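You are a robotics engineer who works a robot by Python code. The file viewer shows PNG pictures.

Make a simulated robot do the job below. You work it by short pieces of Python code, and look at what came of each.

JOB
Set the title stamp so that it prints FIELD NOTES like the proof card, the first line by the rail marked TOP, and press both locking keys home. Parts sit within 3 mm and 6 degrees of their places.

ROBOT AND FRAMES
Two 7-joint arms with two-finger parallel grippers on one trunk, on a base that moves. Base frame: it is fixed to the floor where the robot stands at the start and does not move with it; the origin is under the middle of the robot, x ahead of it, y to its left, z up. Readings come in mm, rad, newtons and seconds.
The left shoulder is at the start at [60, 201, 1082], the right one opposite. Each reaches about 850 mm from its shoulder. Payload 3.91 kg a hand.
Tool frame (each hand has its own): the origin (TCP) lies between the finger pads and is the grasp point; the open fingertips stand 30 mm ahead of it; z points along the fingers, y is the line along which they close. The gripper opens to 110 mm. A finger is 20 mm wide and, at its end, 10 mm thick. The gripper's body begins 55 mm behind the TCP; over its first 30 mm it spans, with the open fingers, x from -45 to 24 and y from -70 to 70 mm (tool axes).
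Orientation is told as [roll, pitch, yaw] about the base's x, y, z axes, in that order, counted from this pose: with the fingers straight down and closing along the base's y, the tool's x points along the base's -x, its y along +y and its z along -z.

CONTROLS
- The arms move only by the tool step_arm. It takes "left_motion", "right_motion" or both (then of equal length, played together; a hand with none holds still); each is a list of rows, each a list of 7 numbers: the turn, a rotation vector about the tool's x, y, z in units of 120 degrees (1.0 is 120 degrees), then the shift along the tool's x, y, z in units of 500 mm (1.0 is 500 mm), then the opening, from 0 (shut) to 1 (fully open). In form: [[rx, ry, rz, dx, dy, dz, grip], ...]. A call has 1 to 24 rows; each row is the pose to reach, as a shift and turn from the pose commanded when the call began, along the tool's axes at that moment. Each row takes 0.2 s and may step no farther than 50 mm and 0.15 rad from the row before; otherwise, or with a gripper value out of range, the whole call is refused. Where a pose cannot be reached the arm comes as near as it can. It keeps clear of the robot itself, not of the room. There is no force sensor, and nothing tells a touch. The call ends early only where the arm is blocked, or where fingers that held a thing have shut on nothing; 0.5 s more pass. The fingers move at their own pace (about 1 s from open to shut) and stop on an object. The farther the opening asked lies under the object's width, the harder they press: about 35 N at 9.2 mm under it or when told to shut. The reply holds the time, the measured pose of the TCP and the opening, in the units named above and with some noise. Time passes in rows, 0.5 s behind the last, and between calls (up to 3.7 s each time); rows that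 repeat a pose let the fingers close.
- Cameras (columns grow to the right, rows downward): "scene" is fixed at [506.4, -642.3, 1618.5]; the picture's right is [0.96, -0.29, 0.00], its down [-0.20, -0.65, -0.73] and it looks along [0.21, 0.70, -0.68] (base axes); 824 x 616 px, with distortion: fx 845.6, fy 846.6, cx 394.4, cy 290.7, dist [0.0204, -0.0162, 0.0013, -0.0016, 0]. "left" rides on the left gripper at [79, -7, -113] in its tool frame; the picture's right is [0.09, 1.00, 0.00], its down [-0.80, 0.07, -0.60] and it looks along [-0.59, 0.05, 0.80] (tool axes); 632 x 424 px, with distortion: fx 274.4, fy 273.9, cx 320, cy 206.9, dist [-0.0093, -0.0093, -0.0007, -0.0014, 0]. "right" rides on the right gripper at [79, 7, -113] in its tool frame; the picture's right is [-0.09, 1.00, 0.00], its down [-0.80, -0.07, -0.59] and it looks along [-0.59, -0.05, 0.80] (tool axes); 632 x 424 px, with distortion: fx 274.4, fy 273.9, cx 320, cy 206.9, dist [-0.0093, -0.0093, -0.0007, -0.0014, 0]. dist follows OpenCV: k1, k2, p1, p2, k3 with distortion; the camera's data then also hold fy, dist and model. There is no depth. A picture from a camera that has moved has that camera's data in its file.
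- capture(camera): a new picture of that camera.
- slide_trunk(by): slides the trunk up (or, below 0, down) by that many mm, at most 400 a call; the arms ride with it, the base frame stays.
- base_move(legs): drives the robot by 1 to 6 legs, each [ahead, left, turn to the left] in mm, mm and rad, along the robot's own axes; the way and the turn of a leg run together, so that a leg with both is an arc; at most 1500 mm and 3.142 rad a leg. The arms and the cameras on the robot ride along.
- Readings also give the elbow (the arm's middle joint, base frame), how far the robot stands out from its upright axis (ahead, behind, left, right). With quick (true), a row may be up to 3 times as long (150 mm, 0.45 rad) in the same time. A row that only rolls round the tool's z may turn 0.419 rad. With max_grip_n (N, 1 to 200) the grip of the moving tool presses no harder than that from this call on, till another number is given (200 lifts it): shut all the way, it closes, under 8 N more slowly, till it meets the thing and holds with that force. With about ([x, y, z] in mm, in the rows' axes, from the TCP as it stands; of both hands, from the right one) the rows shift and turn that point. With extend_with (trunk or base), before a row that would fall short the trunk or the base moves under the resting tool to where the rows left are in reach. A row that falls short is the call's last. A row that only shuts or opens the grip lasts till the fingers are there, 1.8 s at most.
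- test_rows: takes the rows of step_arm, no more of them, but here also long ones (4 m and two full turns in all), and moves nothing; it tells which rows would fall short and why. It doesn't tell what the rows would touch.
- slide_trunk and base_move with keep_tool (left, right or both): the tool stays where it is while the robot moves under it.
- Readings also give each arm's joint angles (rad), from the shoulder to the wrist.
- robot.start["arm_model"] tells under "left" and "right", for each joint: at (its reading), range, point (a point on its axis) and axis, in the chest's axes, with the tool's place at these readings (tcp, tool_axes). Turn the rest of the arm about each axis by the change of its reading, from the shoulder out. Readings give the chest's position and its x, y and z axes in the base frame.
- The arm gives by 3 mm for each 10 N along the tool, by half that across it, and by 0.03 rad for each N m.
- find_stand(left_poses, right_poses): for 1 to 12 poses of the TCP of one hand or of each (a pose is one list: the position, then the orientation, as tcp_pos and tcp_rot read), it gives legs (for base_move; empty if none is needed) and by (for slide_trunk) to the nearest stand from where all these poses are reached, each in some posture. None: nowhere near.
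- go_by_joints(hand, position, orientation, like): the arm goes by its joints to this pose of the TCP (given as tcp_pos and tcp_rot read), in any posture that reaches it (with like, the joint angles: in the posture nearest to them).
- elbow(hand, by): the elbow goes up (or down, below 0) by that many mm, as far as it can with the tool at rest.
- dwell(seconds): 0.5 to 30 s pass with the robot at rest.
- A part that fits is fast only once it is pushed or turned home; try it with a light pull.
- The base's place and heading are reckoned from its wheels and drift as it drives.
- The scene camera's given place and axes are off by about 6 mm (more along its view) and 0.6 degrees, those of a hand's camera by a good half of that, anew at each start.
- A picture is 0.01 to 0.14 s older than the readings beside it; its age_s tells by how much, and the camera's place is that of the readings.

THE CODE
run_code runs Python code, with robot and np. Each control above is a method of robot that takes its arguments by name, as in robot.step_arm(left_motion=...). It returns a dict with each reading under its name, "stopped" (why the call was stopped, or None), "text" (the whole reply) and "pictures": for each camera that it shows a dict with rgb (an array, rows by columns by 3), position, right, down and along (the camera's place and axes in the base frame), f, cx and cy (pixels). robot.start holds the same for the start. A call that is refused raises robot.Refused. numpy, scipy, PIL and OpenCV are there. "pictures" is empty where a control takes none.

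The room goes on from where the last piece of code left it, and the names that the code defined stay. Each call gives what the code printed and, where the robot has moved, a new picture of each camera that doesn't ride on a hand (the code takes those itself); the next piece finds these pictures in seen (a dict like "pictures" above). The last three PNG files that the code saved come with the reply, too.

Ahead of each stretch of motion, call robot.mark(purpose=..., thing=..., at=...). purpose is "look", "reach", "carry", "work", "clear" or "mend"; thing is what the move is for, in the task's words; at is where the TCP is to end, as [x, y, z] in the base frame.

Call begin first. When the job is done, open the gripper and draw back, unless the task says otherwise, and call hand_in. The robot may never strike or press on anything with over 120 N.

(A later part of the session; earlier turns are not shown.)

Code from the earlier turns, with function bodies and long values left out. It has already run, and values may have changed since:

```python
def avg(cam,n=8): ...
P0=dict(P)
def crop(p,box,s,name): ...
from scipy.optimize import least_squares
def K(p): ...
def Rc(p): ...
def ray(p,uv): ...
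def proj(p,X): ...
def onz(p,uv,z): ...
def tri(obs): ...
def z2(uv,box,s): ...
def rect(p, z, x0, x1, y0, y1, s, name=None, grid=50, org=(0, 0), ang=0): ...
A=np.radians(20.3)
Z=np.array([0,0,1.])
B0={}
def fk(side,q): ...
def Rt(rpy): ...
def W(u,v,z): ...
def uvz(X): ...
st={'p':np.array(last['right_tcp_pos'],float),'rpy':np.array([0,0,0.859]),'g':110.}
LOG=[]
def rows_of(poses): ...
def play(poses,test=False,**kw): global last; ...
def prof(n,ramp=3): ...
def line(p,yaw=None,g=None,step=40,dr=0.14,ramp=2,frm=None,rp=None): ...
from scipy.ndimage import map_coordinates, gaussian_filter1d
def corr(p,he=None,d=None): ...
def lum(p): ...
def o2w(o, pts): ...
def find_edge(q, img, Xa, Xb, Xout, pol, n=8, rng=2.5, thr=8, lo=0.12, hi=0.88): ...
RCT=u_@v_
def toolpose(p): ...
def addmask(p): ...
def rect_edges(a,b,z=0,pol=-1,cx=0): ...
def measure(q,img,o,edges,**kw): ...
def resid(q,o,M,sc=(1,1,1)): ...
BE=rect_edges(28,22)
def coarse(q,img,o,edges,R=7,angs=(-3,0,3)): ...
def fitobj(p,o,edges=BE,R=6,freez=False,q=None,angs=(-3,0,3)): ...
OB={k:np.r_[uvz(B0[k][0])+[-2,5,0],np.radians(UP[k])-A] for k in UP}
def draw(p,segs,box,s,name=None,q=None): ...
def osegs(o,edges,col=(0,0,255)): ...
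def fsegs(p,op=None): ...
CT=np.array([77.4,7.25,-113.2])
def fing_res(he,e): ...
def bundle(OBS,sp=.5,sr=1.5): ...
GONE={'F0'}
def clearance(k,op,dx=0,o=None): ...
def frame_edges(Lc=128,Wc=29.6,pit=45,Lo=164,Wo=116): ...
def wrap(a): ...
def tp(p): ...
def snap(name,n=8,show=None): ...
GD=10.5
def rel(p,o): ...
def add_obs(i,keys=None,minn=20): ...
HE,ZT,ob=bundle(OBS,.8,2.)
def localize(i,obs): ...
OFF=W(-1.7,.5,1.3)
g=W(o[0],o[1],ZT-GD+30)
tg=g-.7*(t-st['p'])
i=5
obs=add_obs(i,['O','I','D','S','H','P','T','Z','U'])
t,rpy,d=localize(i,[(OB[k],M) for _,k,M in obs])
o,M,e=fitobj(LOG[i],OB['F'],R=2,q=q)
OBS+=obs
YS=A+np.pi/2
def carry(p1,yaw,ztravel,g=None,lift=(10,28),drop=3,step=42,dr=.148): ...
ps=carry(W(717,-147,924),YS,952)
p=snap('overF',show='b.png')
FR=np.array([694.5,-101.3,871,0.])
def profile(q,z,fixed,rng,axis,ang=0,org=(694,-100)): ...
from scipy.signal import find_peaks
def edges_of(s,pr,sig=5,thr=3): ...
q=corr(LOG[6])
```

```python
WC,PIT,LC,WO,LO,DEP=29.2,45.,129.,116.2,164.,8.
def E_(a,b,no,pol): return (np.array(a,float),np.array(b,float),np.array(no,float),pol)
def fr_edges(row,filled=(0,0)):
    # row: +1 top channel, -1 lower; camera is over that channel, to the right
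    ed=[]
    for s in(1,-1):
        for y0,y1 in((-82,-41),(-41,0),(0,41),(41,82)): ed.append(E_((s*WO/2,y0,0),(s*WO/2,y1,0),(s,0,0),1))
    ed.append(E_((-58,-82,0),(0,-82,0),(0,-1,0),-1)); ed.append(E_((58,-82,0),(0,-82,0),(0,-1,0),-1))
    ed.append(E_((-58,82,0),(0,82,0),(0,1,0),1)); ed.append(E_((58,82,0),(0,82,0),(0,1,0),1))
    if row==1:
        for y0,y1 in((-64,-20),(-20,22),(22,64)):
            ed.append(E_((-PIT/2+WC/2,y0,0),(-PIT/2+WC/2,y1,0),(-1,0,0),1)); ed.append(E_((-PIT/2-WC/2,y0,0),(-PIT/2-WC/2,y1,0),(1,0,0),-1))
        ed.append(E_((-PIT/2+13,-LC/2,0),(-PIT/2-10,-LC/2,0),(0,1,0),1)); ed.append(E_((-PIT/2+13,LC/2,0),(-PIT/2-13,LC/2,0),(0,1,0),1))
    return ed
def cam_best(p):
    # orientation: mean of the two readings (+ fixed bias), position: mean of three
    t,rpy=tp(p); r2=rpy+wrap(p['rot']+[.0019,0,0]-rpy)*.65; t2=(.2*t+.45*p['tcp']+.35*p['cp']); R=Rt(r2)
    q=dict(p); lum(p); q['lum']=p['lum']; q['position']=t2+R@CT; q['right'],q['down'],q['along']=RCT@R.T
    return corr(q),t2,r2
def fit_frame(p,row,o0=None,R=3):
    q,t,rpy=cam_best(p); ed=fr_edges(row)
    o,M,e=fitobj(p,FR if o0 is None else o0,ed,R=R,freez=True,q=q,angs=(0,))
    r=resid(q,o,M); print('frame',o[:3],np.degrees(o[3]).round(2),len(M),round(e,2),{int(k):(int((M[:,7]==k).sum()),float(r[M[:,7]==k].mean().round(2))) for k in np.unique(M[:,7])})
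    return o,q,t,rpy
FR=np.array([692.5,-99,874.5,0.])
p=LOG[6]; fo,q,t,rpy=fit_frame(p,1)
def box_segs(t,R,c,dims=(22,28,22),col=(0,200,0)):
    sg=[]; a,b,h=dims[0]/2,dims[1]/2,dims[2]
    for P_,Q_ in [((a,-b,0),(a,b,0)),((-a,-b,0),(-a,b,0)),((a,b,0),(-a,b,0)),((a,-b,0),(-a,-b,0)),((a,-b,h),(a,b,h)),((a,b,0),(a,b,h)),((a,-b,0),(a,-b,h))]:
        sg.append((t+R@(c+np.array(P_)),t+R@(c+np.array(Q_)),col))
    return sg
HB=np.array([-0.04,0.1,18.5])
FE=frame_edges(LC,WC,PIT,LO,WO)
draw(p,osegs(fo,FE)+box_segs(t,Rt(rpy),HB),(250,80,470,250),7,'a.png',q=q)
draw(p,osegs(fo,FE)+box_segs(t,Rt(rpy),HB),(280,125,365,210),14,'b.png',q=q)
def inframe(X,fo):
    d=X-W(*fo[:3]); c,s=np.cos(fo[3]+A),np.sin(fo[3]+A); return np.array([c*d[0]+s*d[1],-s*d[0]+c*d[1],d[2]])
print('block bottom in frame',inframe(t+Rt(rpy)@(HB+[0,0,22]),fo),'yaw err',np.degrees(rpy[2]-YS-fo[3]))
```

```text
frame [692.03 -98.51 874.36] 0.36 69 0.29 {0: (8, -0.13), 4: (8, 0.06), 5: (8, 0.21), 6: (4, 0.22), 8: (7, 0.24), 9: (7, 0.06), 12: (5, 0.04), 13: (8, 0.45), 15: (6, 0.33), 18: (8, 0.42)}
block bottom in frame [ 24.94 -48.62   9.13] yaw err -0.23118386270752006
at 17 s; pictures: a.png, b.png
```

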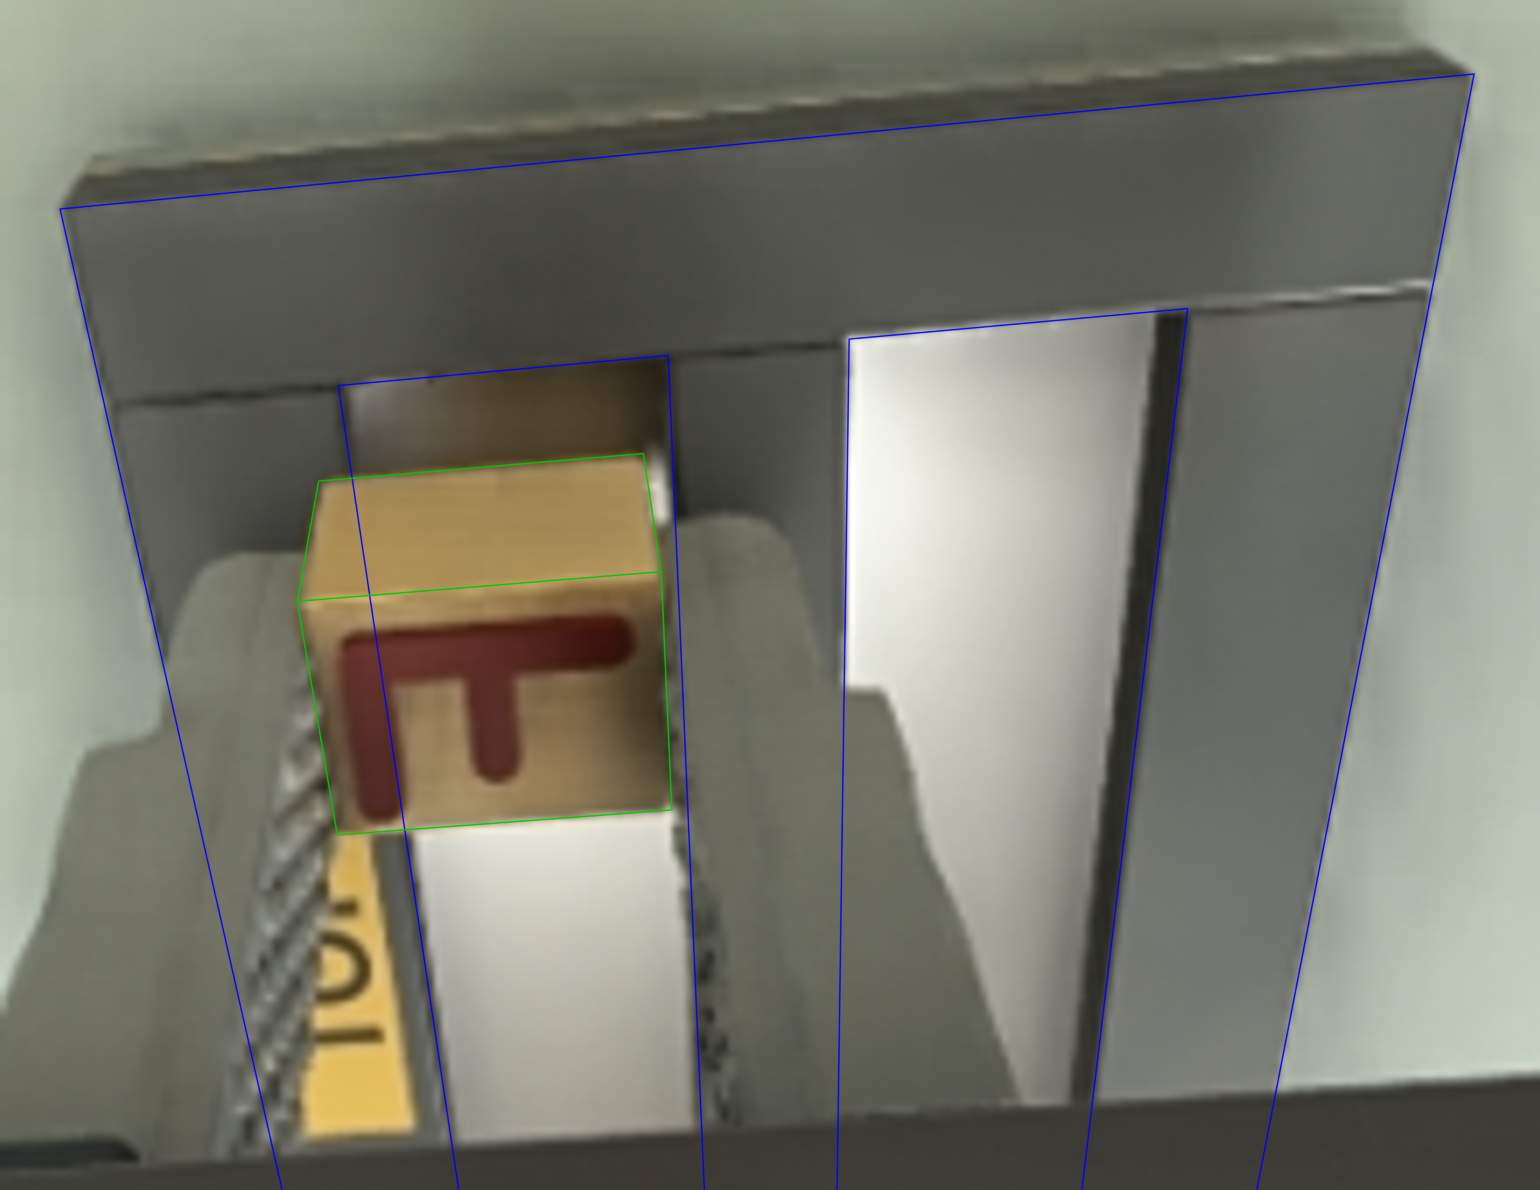

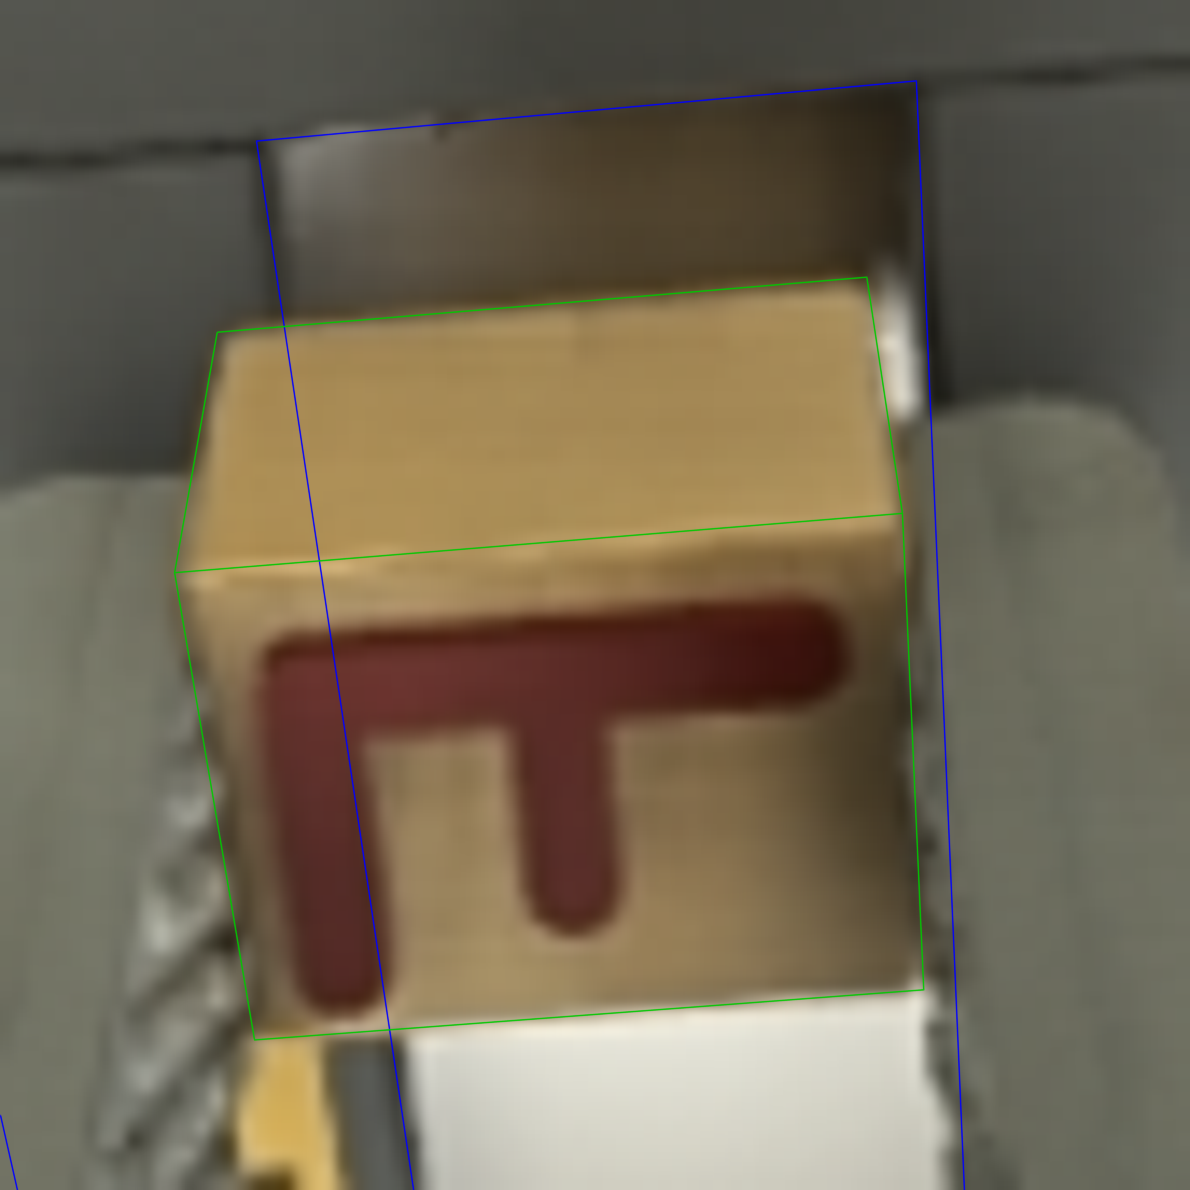

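```python
FR=fo.copy()
def fvec(d,fo=None):
    fo=FR if fo is None else fo; return o2w(fo,d)[0]-W(*fo[:3])
def look(name,row,dims=(22,28,22),show=True):
    global fo,q,t,rpy,bb,p
    p=snap(name); fo,q,t,rpy=fit_frame(p,row)
    bb=inframe(t+Rt(rpy)@(HB+[0,0,dims[2]]),fo)
    print('part bottom in frame',bb,'yaw err',np.degrees(wrap(rpy[2]-YS-fo[3])).round(2),'tilt',rpy[:2]*1000)
    if show: draw(p,osegs(fo,FE)+box_segs(t,Rt(rpy),HB,dims),(260,110,385,215),8,'a.png',q=q)
bb=inframe(t+Rt(rpy)@(HB+[0,0,22]),fo)
play(line(st['p']+fvec(np.array([22.5,-51,2.0])-bb),st['rpy'][2]+np.radians(.23),step=5,ramp=1))
look('mouthF',1)
```

```text
t 17.6 n 2 stopped None meas-cmd [-0.73 -0.29 -0.37] [ 1.   -1.   -5.11] open 26.9 q [0.129, 0.766, 0.278, 1.574, -0.675, 0.969, -0.557]
# 7 mouthF tool uvz [ 714.62 -151.42  915.35] -cmd [ 0.05 -2.02 -1.51] [ 0.92  1.83 -6.  ] read-tool [-0.83  1.99  1.15]
frame [691.97 -99.21 874.35] 0.3 59 0.3 {0: (8, -0.07), 4: (8, 0.08), 5: (8, 0.14), 6: (2, 0.15), 8: (7, 0.33), 9: (4, -0.01), 12: (3, 0.36), 13: (8, 0.43), 15: (3, 0.44), 18: (8, 0.3)}
part bottom in frame [ 21.81 -50.67   1.55] yaw err -0.38 tilt [ 2.21 -0.01]
at 18 s; pictures: scene, a.png
```

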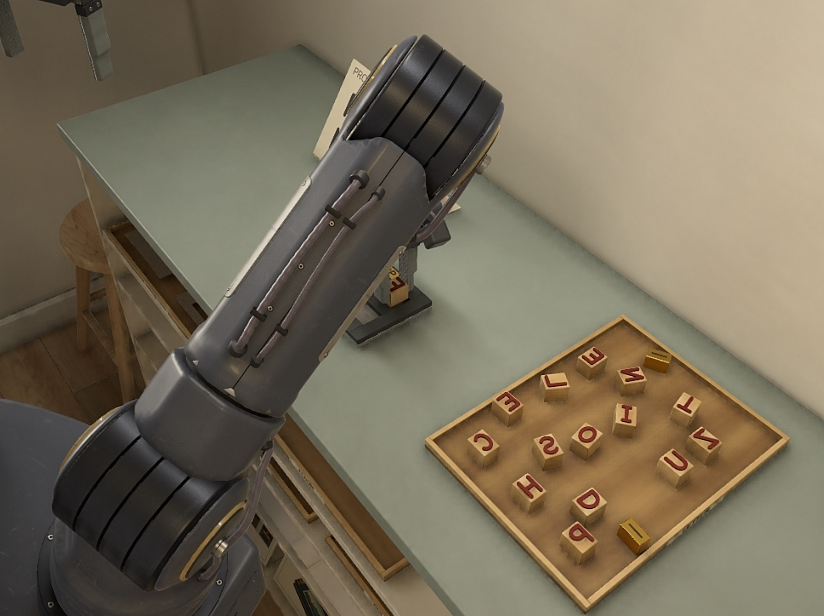

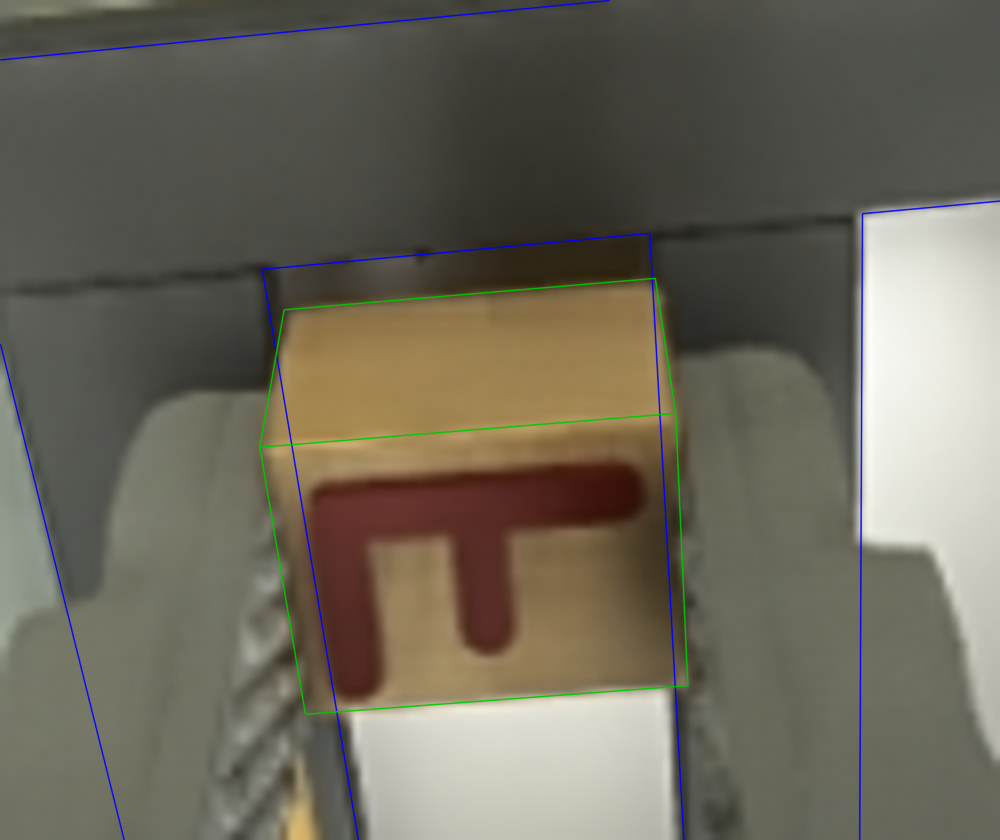

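```python
p0=st['p'].copy(); r0=st['rpy'].copy(); r0[2]+=.002
d=fvec([.65,0,0])
play([(p0+d-Z*.5,r0,19),(p0+d-Z*2,r0,19),(p0+d-Z*4.8,r0,19)])
look('inF',1)
```

```text
t 18.5 n 3 stopped None meas-cmd [-0.14 -0.32  0.73] [ 2.    1.   -7.11] open 26.9 q [0.131, 0.775, 0.274, 1.571, -0.679, 0.962, -0.559]
# 8 inF tool uvz [ 716.63 -150.05  911.88] -cmd [ 1.41 -0.66 -0.18] [ 2.32  2.58 -8.44] read-tool [-1.65  0.4   0.92]
frame [691.87 -98.54 874.36] 0.26 60 0.31 {0: (7, -0.12), 4: (8, 0.12), 5: (8, 0.1), 6: (2, 0.38), 8: (7, 0.39), 9: (5, 0.0), 12: (3, 0.09), 13: (8, 0.4), 15: (4, 0.29), 18: (8, 0.41)}
part bottom in frame [ 23.07 -51.23  -2.5 ] yaw err -0.35 tilt [3.35 1.55]
at 18 s; pictures: scene, a.png
```

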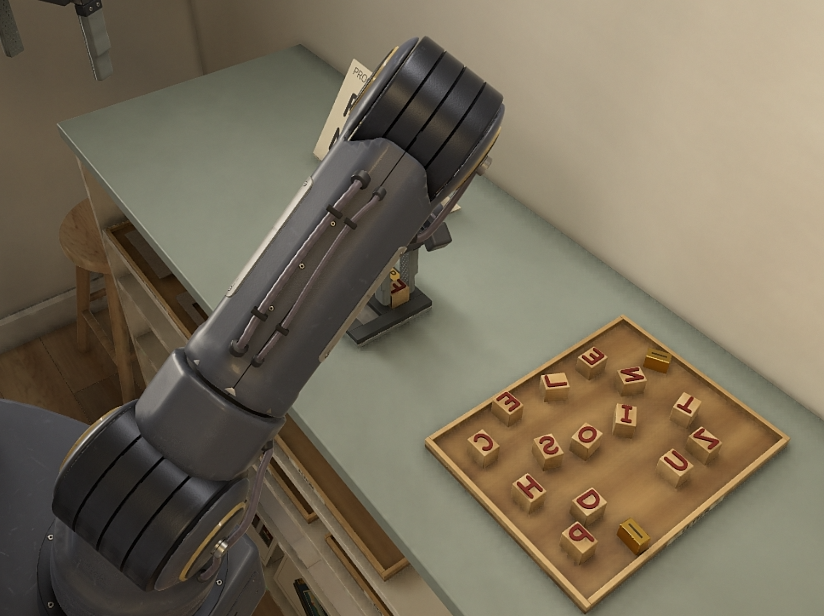

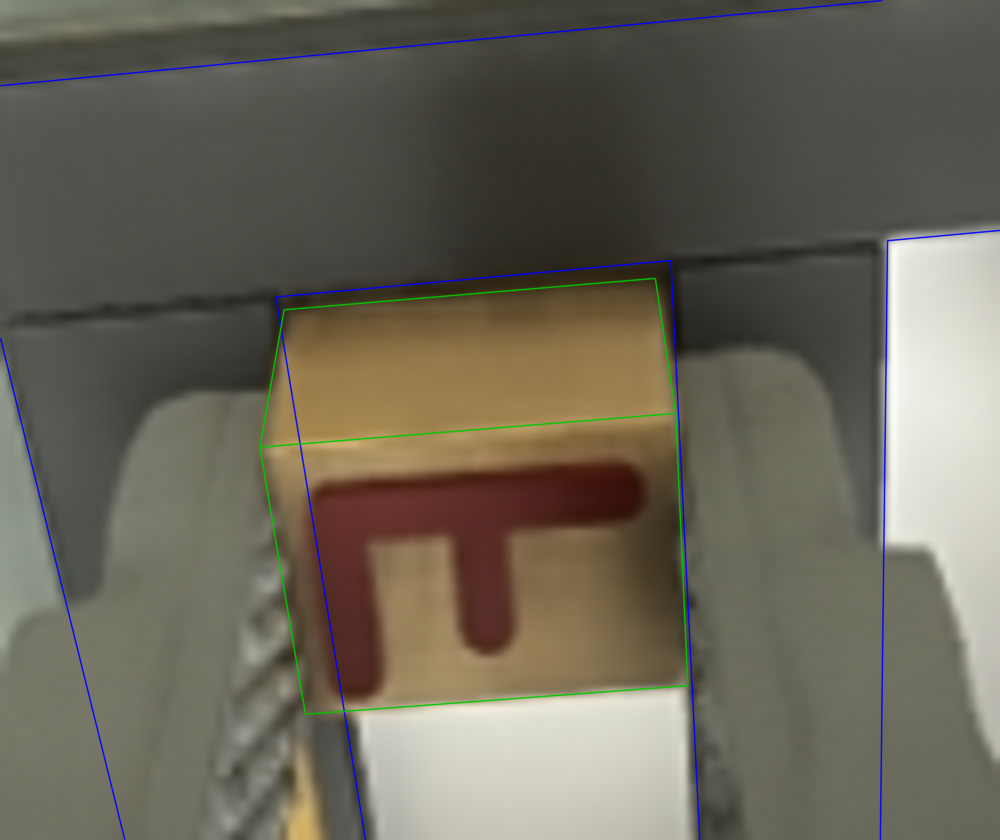

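```python
play(line(st['p']+fvec([-.3,-53.2-bb[1],-8.0-bb[2]]),step=3,ramp=1))
look('seatF',1)
```

```text
t 19.1 n 2 stopped None meas-cmd [ 0.65 -0.28  0.83] [ 2.    1.   -6.11] open 26.9 q [0.152, 0.785, 0.295, 1.576, -0.703, 0.958, -0.545]
# 9 seatF tool uvz [ 716.18 -153.    906.98] -cmd [ 1.24 -1.64  0.41] [-0.48  1.55 -6.28] read-tool [-0.72  1.16  0.42]
frame [691.84 -99.13 874.51] 0.37 57 0.37 {0: (6, -0.15), 4: (8, 0.12), 5: (8, 0.23), 8: (8, 0.37), 9: (5, -0.06), 12: (2, 0.21), 13: (8, 0.54), 15: (4, 0.33), 18: (8, 0.47)}
part bottom in frame [ 23.04 -52.94  -7.98] yaw err -0.38 tilt [2.37 1.19]
at 19 s; pictures: scene, a.png
```

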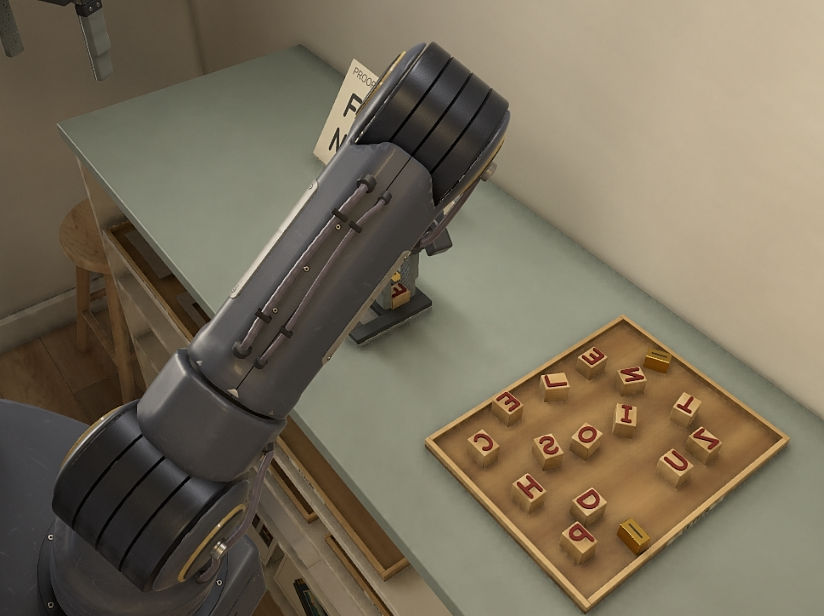

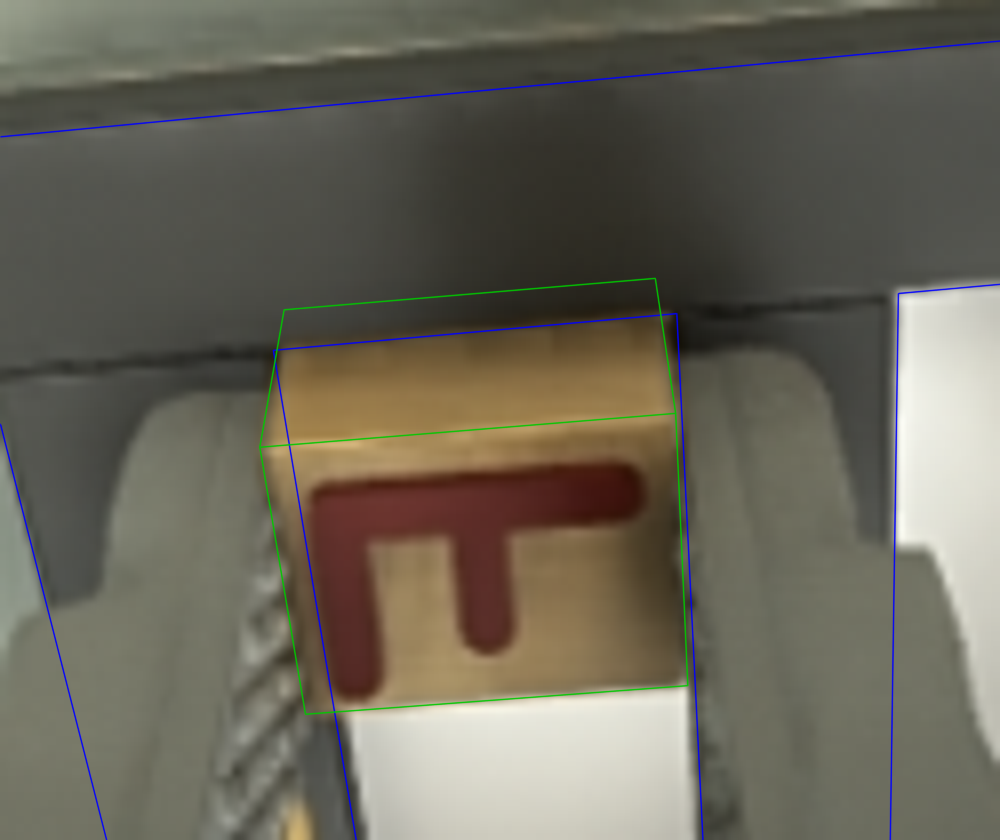

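```python
FR=np.array([691.9,-98.85,874.4,np.radians(.32)])
PL={'F':(1,-53.)}
def pick_yaw(k,near):
    y=OB[k][3]+A+np.pi/2; return near+wrap(y-near)
def release(thing,op=36):
    robot.mark(purpose='clear',thing=thing,at=(st['p']+Z*24).round(0).tolist())
    p0,r0=st['p'].copy(),st['rpy'].copy()
    return [(p0,r0,op)]
def goto_pick(k,thing,near,op=36,dx=0,pre=True):
    o=OB[k]; g=o2w(o,[0,dx,0])[0]; g[2]=o[2]+40
    robot.mark(purpose='reach',thing=thing,at=(g-20*Z).round(0).tolist())
    ps=carry(g,pick_yaw(k,near),945,op,lift=(8,22))
    play(ps)
def see_pick(k,dx=0):
    global p,t,rpy,q
    p=snap('pre'+k); i=len(LOG)-1
    obs=add_obs(i,[j for j in OB if j!=k]); 
    if obs: t,rpy,d=localize(i,[(OB[j],M) for _,j,M in obs]); q=corr(p,None,d); OBS.extend(obs)
    else: q,t,rpy=cam_best(p)
    o,M,e=fitobj(p,OB[k],R=3,q=q)
    print('used',[j for _,j,_ in obs],'vis-cmd',uvz(t-st['p']),'target shift',(o-OB[k])*[1,1,1,57.3],len(M),round(e,2),'in tool',Rt(rpy).T@(W(*o[:3])-t))
    sg=osegs(o,BE)+sum([osegs(OB[j],BE,(0,160,0)) for _,j,_ in obs],[])
    draw(p,sg,(120,0,520,250),3,'a.png',q=q); return o
play(release('letter F')); 
goto_pick('I','letter I',np.radians(150)); o=see_pick('I')
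```

```text
t 19.8 n 1 stopped None meas-cmd [ 0.45 -0.18  0.73] [ 2.    0.   -1.11] open 35.6 q [0.154, 0.787, 0.297, 1.574, -0.703, 0.958, -0.55]
t 22.7 n 12 stopped None meas-cmd [-0.35 -0.8  -0.87] [-1.   -1.   -3.11] open 35.9 q [0.885, 0.616, 0.436, 1.429, -0.642, 1.042, -1.991]
# 10 preI tool uvz [ 804.56 -461.06  924.92] -cmd [ 0.76 -1.97 -0.16] [ 0.65 -0.28 -4.25] read-tool [-1.36  1.35 -0.72]
used ['N', 'T', 'D', 'U', 'P'] vis-cmd [ 1.18 -2.24 -1.6 ] target shift [ 0.09 -0.06  0.    1.27] 19 0.37 in tool [-2.45 -0.58 38.4 ]
at 23 s; pictures: scene, a.png
```

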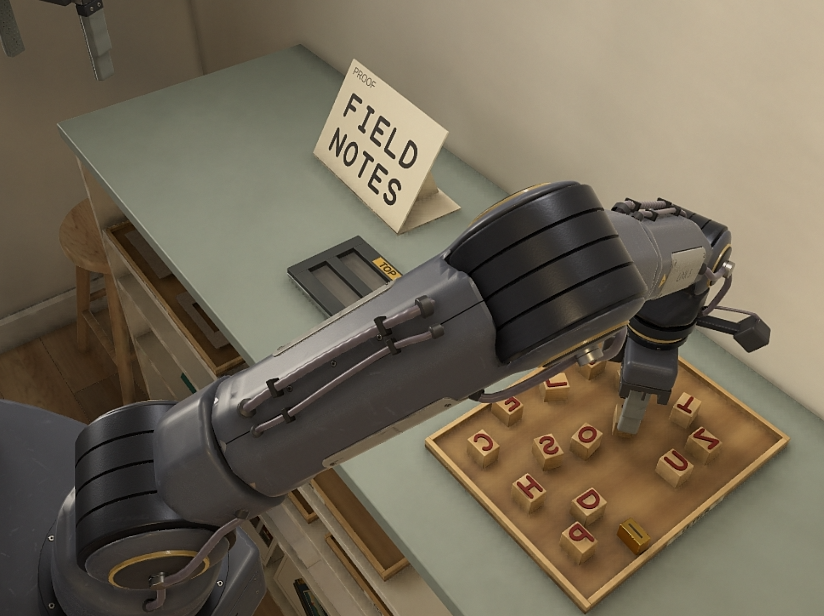

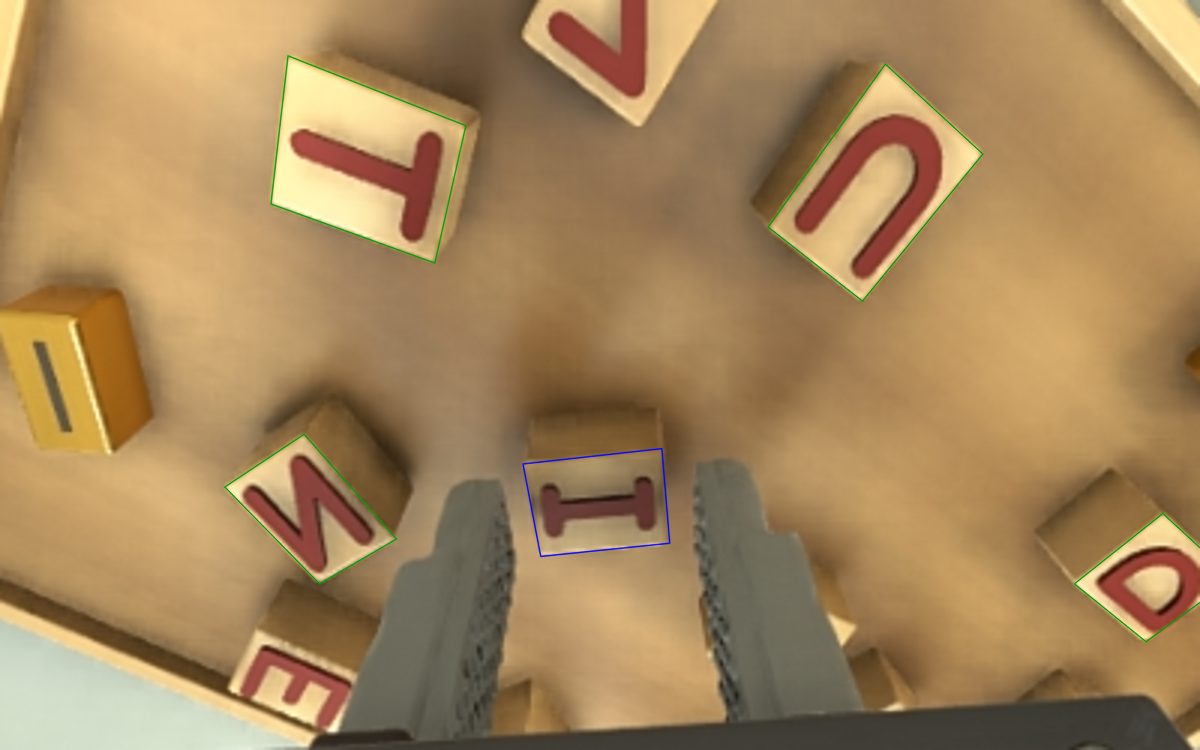

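```python
HE_old=HE.copy()
he,zt,ob=bundle(OBS,.9,2.)
print({k:(ob[k]-OB[k])[:2].round(1) for k in ob})
crop(p,(110,85,185,160),14,'a.png')
```

```text
HE [ 0.29 -0.82 -1.56  3.05 -3.03  2.21] +- [0.27 0.28 0.71 1.35 1.58 1.89] ZT [885.32   0.12   0.69   0.46] [0.79 0.03 0.2  0.14] rms 0.4168685468471166
[[-1.97  1.5   1.36  1.99 -0.27  0.1 ]
 [-0.47  0.3   1.19  0.67 -0.76  1.74]
 [ 0.49 -0.29  0.5   0.29 -0.08  0.14]
 [ 1.53 -0.63 -1.47 -0.47 -0.69 -0.58]
 [ 0.02 -1.   -0.51  0.35  0.87  0.52]
 [ 0.4   0.12 -1.06 -1.17 -0.67 -1.02]]
[-0.71 -0.17 -0.3  -0.37 -0.9   0.28  0.33 -0.39  0.35 -0.44  0.72  0.79  0.68 -0.56 -1.63  0.33  0.99  0.65]
{'C': array([-0.1,  0.2]), 'D': array([-0. ,  0.1]), 'E2': array([-0. ,  0.2]), 'F': array([0.1, 0.1]), 'F0': array([0.1, 0.1]), 'H': array([-0.1,  0.1]), 'I': array([0.1, 0.2]), 'L': array([-0. ,  0.3]), 'N': array([0.2, 0.3]), 'O': array([0. , 0.1]), 'P': array([-0., -0.]), 'S': array([-0. ,  0.2]), 'T': array([0.1, 0.2]), 'U': array([0.1, 0.1]), 'Z': array([0.1, 0.2])}
at 23 s; pictures: a.png
```

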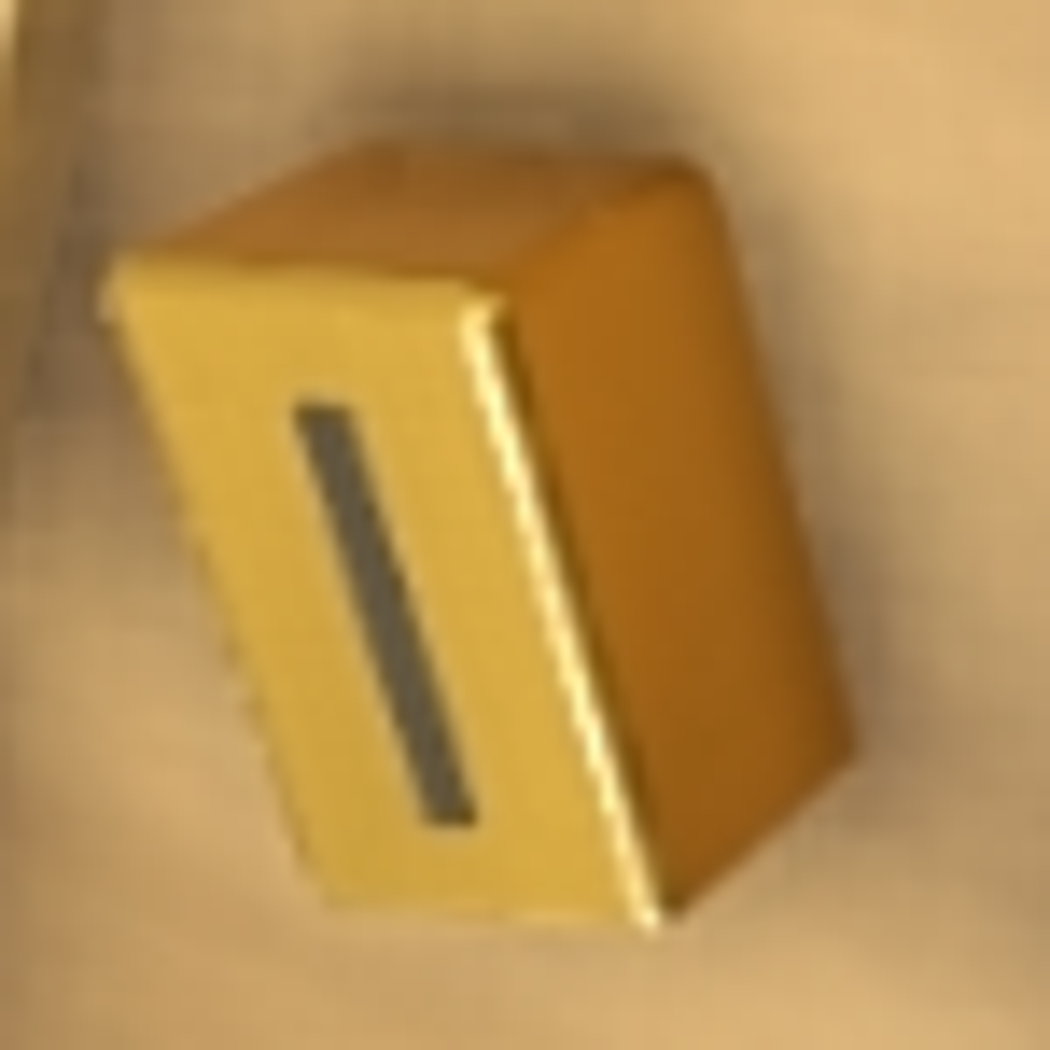

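```python
kp=z2([(92,262),(500,283),(668,930),(320,908),(365,140),(712,160),(862,755)],(110,85),14)
def kf(x):
    a,b,h=x[3:6]; o=[x[0],x[1],ZT-22+h,x[2]]
    return (proj(q,o2w(o,[[-a/2,-b/2,0],[-a/2,b/2,0],[a/2,b/2,0],[a/2,-b/2,0],[-a/2,-b/2,-h],[-a/2,b/2,-h],[a/2,b/2,-h]]))-kp).ravel()
r=least_squares(kf,[902,-423,OB['K1'][3],26,15,19]); print(r.x,np.degrees(r.x[2]),r.fun)
OB['K1']=np.array([r.x[0],r.x[1],ZT-22+r.x[5],r.x[2]])
def grasp(k,o=None,dx=0,depth=GD,op=19):
    o=OB[k] if o is None else o
    g=o2w(o,[0,dx,0])[0]+Z*(30-depth); tg=g-.6*(t-st['p'])
    y=st['rpy'][2]+.6*wrap(o[3]+YS-rpy[2])+.4*wrap(o[3]+YS-st['rpy'][2])
    ps=line(tg,y,step=8); ps+=[(tg,ps[-1][1],op)]; play(ps)
def see_grip(k,dims=(22,28,22)):
    global p,t,rpy,q,HB
    p=snap('grip'+k); i=len(LOG)-1
    obs=add_obs(i,[j for j in OB if j!=k])
    if len(obs)>=2: t,rpy,d=localize(i,[(OB[j],M) for _,j,M in obs]); q=corr(p,None,d)
    else: q,t,rpy=cam_best(p)
    c=Rt(rpy).T@(W(*OB[k][:3])-t); print([j for _,j,_ in obs],'expected in tool',c); HB=np.array([c[0],.1,c[2]])
    draw(p,box_segs(t,Rt(rpy),HB,dims),(260,110,385,215),8,'a.png',q=q)
grasp('I'); see_grip('I')
```

```text
[ 904.91 -420.79    2.08   27.52   15.28   19.13] 119.29645011971111 [ 0.49 -0.04 -0.73  0.45  0.37 -0.05 -0.14 -0.24 -0.35 -0.4   0.25  0.04  0.14  0.22]
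t 24.5 n 5 stopped None meas-cmd [ 0.58 -1.11 -0.33] [ 3.   -2.    1.62] open 26.8 q [0.883, 0.651, 0.422, 1.435, -0.661, 1.005, -1.984]
# 11 gripI tool uvz [ 804.07 -458.17  905.43] -cmd [ 0.98 -0.43 -0.1 ] [ 3.67 -0.72  0.19] read-tool [-0.82 -0.82 -0.23]
['T', 'D', 'U', 'P'] expected in tool [-1.6   0.15 18.78]
at 25 s; pictures: scene, a.png
```

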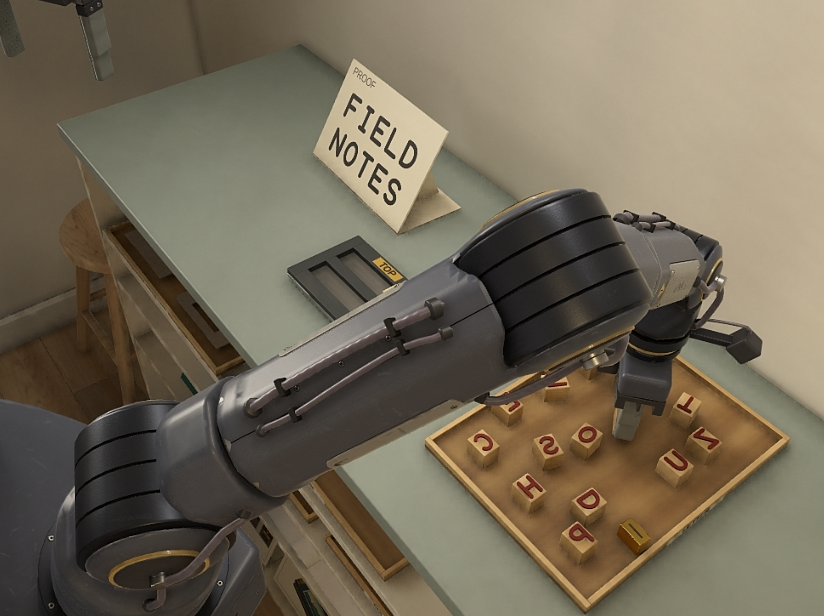

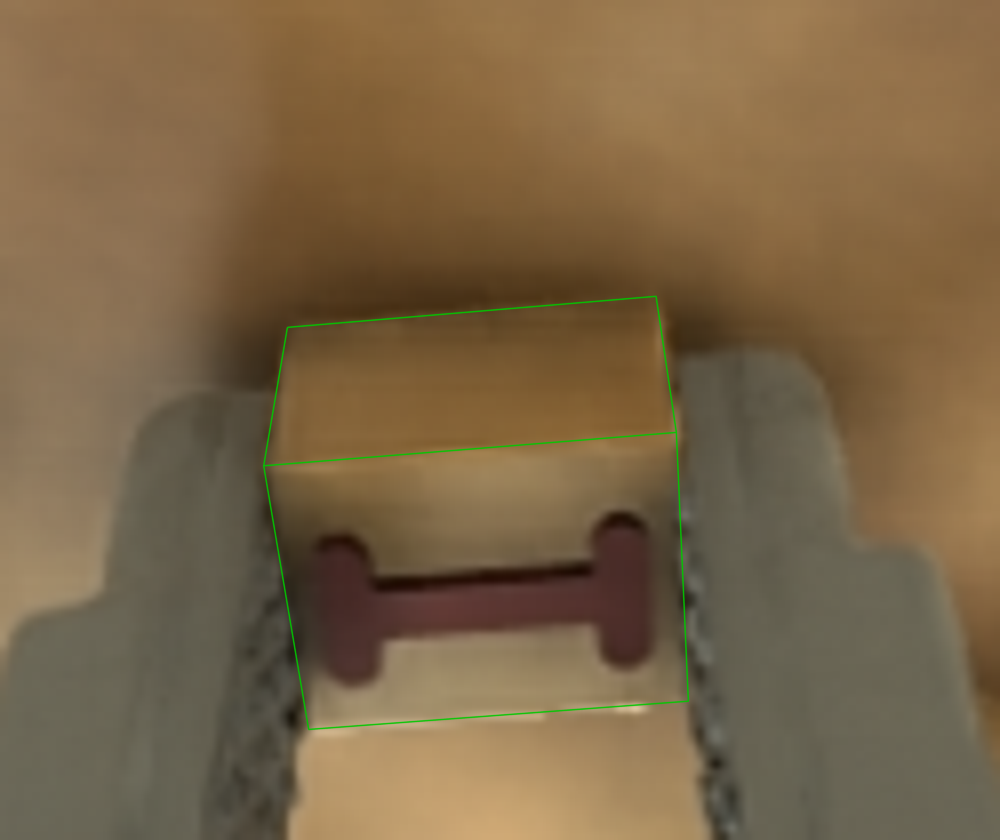

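```python
SL=[-53.1+22.4*i for i in range(5)]
def tcp_for(b,h=22,yaw=None):
    yaw=YS+FR[3] if yaw is None else yaw
    return o2w(FR,b)[0]-Rt([0,0,yaw])@(HB+[0,0,h])
def carry_to(k,thing,row,v,dv=4,h=22,dims=(22,28,22)):
    robot.mark(purpose='carry',thing=thing,at=tcp_for([row*22.5,v,-8],h).round(0).tolist())
    y=YS+FR[3]
    ps=carry(tcp_for([row*22.5,v+dv,23],h),y,952)
    ps+=line(tcp_for([row*22.5,v+dv,3],h),frm=ps[-1],step=10,ramp=1)
    if len(ps)>24: play(ps[:len(ps)-24]); ps=ps[len(ps)-24:]
    play(ps); GONE.add(k); look('mouth'+k,row,dims)
carry_to('I','letter I',1,SL[1])
```

```text
t 28.1 n 15 stopped None meas-cmd [-0.34  0.8  -0.38] [ 7.   -1.   -3.68] open 26.8 q [0.101, 0.81, 0.298, 1.517, -0.679, 1.004, -0.532]
# 12 mouthI tool uvz [ 716.04 -127.98  918.16] -cmd [ 1.38 -0.95 -0.02] [ 5.01  0.08 -4.88] read-tool [-1.42  1.82 -0.36]
frame [691.91 -98.21 874.7 ] 0.28 77 0.34 {0: (8, 0.01), 1: (4, -0.15), 4: (8, 0.17), 5: (8, 0.17), 6: (8, 0.1), 8: (8, 0.06), 9: (8, -0.02), 12: (8, 0.2), 13: (8, 0.5), 15: (8, 0.38), 18: (1, 1.71)}
part bottom in frame [ 22.47 -27.1    2.52] yaw err -0.19 tilt [ 7.54 -0.62]
at 28 s; pictures: scene, a.png
```

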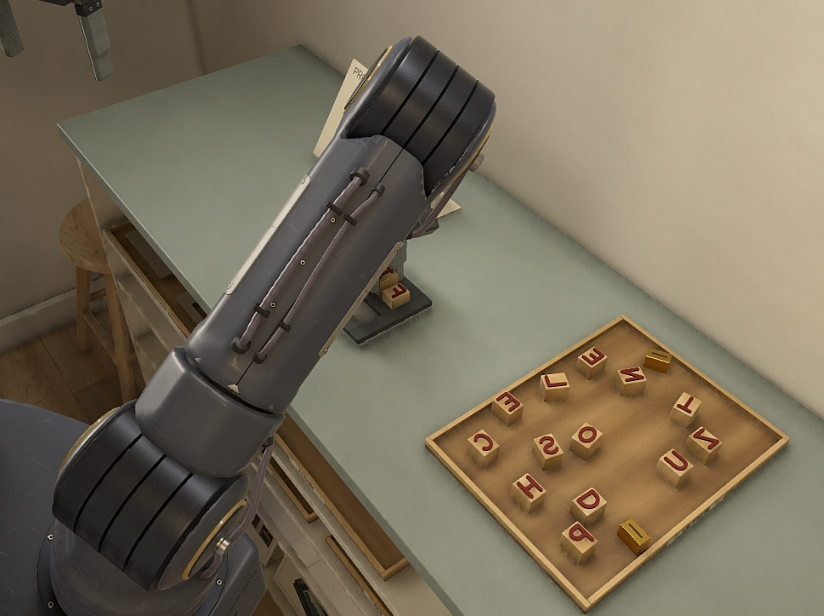

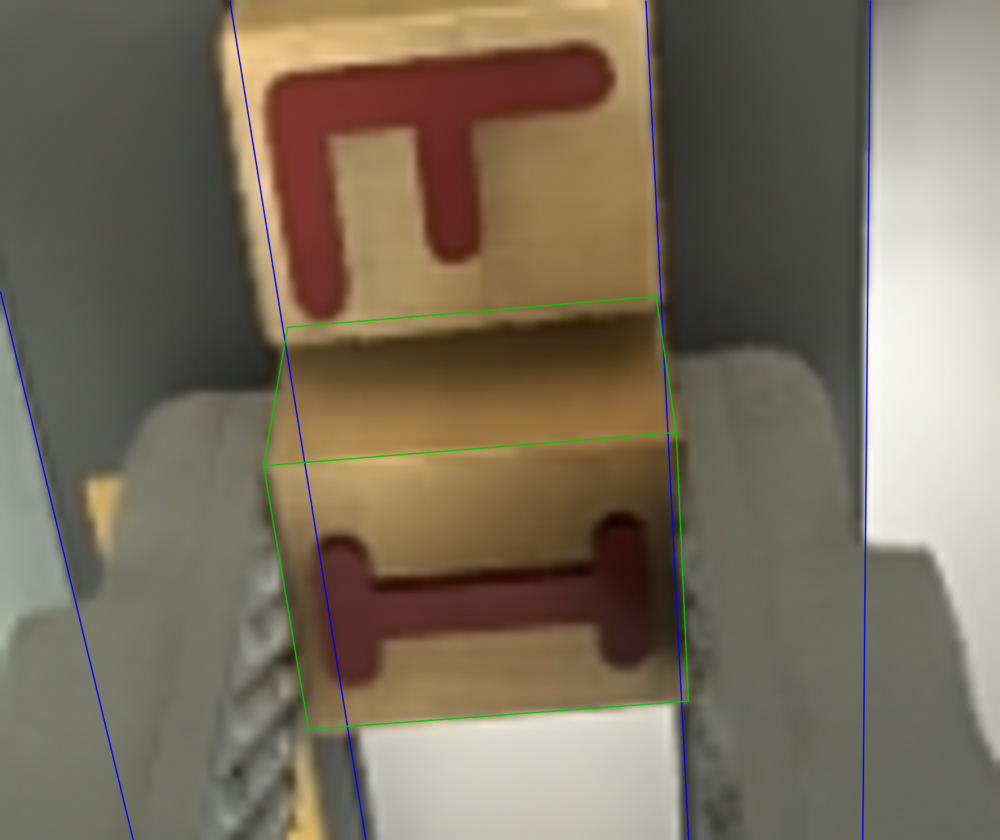

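```python
def placed_fit(keys=None):
    out={}
    for k,(row,v) in PL.items():
        if k[0]=='K' or (keys and k not in keys): continue
        o0=np.r_[uvz(o2w(fo,[row*22.5,v,14])[0]),fo[3]]
        o,M,e=fitobj(p,o0,R=0,q=q)
        if len(M)>=12: out[k]=inframe(W(*o[:3]),fo); print('  ',k,out[k],np.degrees(o[3]-fo[3]).round(1),len(M),round(e,2))
    return out
def insert(k,row,v,dims=(22,28,22),gain=.7,zf=-8.0):
    p0=st['p'].copy(); r0=st['rpy'].copy(); g=st['g']; r0[2]-=.6*wrap(rpy[2]-YS-fo[3])
    e=row*22.5+.1-bb[0]; d=fvec([gain*e,0,0]); dz=-3-bb[2]
    play([(p0+d+Z*dz*.25,r0,g),(p0+d+Z*dz*.6,r0,g),(p0+d+Z*dz,r0,g)])
    look('in'+k,row,dims)
    if bb[2]>-1.7: print('NOT IN'); return False
    play(line(st['p']+fvec([.5*(row*22.5-bb[0]),v-bb[1],zf-bb[2]]),step=3.5,ramp=1))
    look('seat'+k,row,dims); placed_fit(); PL[k]=(row,bb[1]); return True
placed_fit()
insert('I',1,SL[1])
```

```text
F [ 22.45 -53.15  14.  ] 0.2 32 0.14
t 29.0 n 3 stopped None meas-cmd [-1.23 -0.44  1.04] [ 5.    0.   -5.68] open 26.8 q [0.101, 0.819, 0.295, 1.518, -0.684, 0.993, -0.529]
# 13 inI tool uvz [ 715.57 -128.56  912.08] -cmd [ 0.82 -1.53 -0.58] [ 5.74  1.07 -8.19] read-tool [-2.12  1.55  1.62]
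frame [691.22 -98.58 874.92] 0.2 74 0.33 {0: (8, -0.02), 1: (3, -0.19), 4: (8, 0.19), 5: (8, 0.17), 6: (7, 0.18), 8: (7, 0.05), 9: (8, -0.03), 12: (8, 0.05), 13: (8, 0.54), 15: (8, 0.38), 18: (1, 1.5)}
part bottom in frame [ 22.65 -27.23  -2.69] yaw err -0.14 tilt [6.49 0.38]
t 29.7 n 2 stopped None meas-cmd [-0.18 -0.76 -0.95] [ 5.   -1.   -5.68] open 26.8 q [0.11, 0.822, 0.29, 1.527, -0.689, 0.977, -0.531]
# 14 seatI tool uvz [ 716.8  -131.63  907.11] -cmd [ 2.11 -1.13 -0.24] [ 5.68 -0.63 -6.65] read-tool [-2.54  0.48 -0.71]
frame [691.6  -98.87 874.31] 0.25 68 0.31 {0: (8, -0.05), 1: (1, -0.22), 4: (8, 0.14), 5: (8, 0.22), 6: (5, 0.14), 8: (7, 0.11), 9: (8, -0.06), 12: (6, 0.04), 13: (8, 0.38), 15: (8, 0.39), 18: (1, 1.57)}
part bottom in frame [ 22.82 -30.61  -8.21] yaw err -0.16 tilt [ 6.47 -0.87]
   F [ 22.35 -53.86  14.  ] 0.3 24 0.16
at 30 s; pictures: scene, a.png
```

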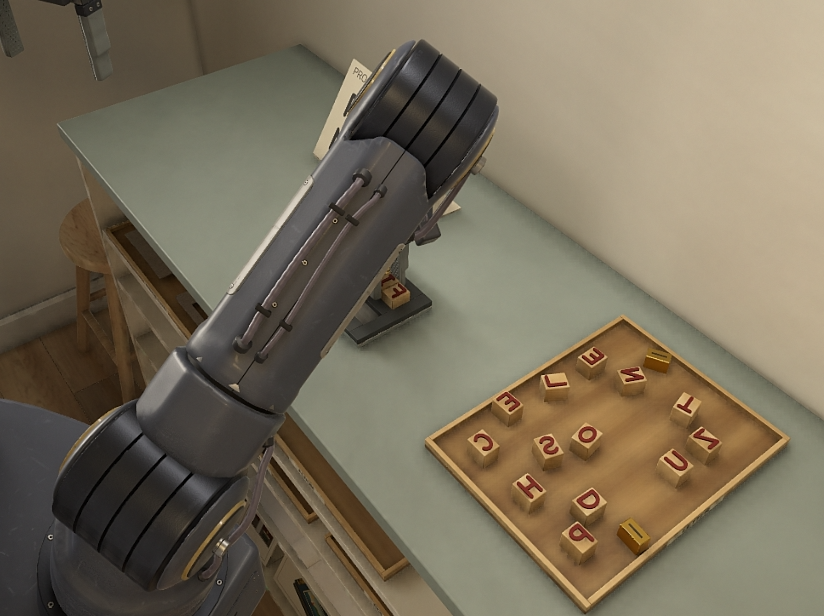

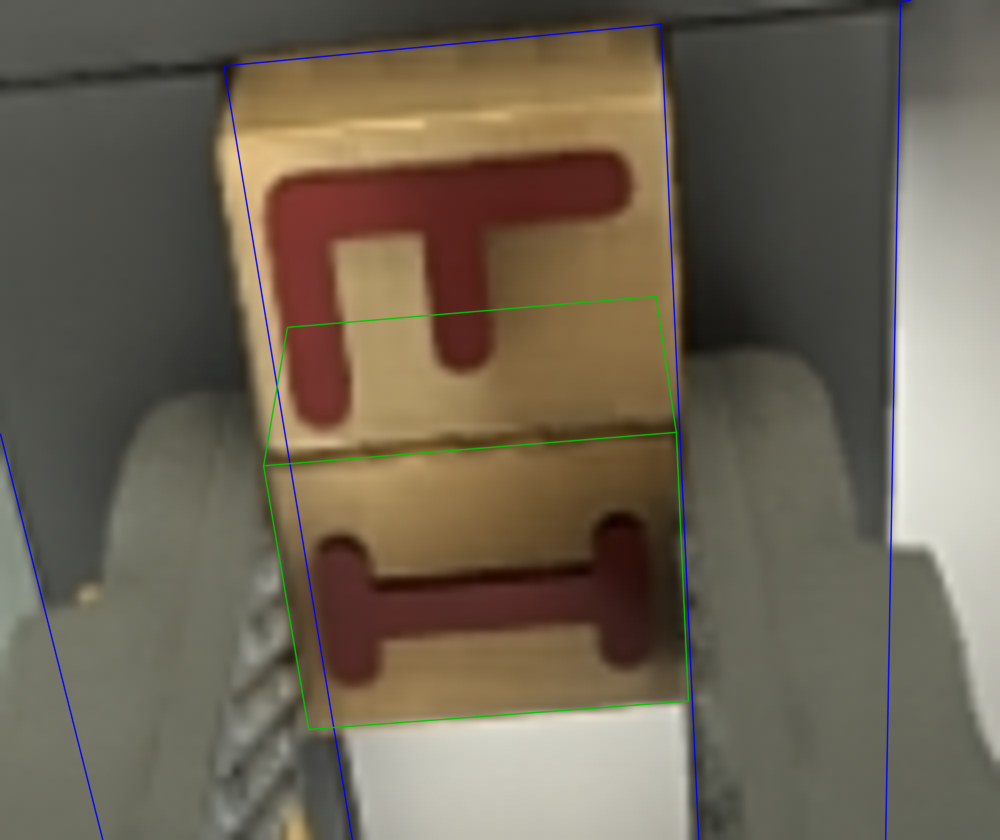

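```python
def from_scene(k,nb): return uvz(B0[k][0])[:2]+np.mean([OB[j][:2]-uvz(B0[j][0])[:2] for j in nb],0)
OB['E1'][:2]=from_scene('E1',['L','N']); OB['K2'][:2]=from_scene('K2',['D','P','U'])+[2,1]; OB['K2'][2]=OB['K1'][2]
print(OB['E1'],OB['K2'])
play(release('letter I')); goto_pick('E1','letter E',np.radians(108),dx=1); o=see_pick('E1')
```

```text
[ 836.45 -377.41  885.07   -0.04] [ 704.12 -560.88  882.21    1.47]
t 30.5 n 1 stopped None meas-cmd [-0.88 -0.26  1.55] [ 6.    1.   -5.68] open 35.7 q [0.108, 0.82, 0.29, 1.529, -0.689, 0.979, -0.531]
t 33.2 n 11 stopped None meas-cmd [-0.23  0.83  0.33] [ 5.    0.   -1.96] open 35.7 q [0.611, 0.717, 0.297, 1.295, -0.588, 1.086, -1.159]
# 15 preE1 tool uvz [ 836.95 -377.3   925.15] -cmd [ 0.45 -0.89  0.07] [ 4.92  0.24 -2.71] read-tool [-0.38  1.74  0.25]
used ['E2', 'L', 'N'] vis-cmd [ 1.07 -1.52 -1.38] target shift [ 0.36 -0.02  0.    3.59] 32 0.47 in tool [-0.54  0.68 38.62]
at 33 s; pictures: scene, a.png
```

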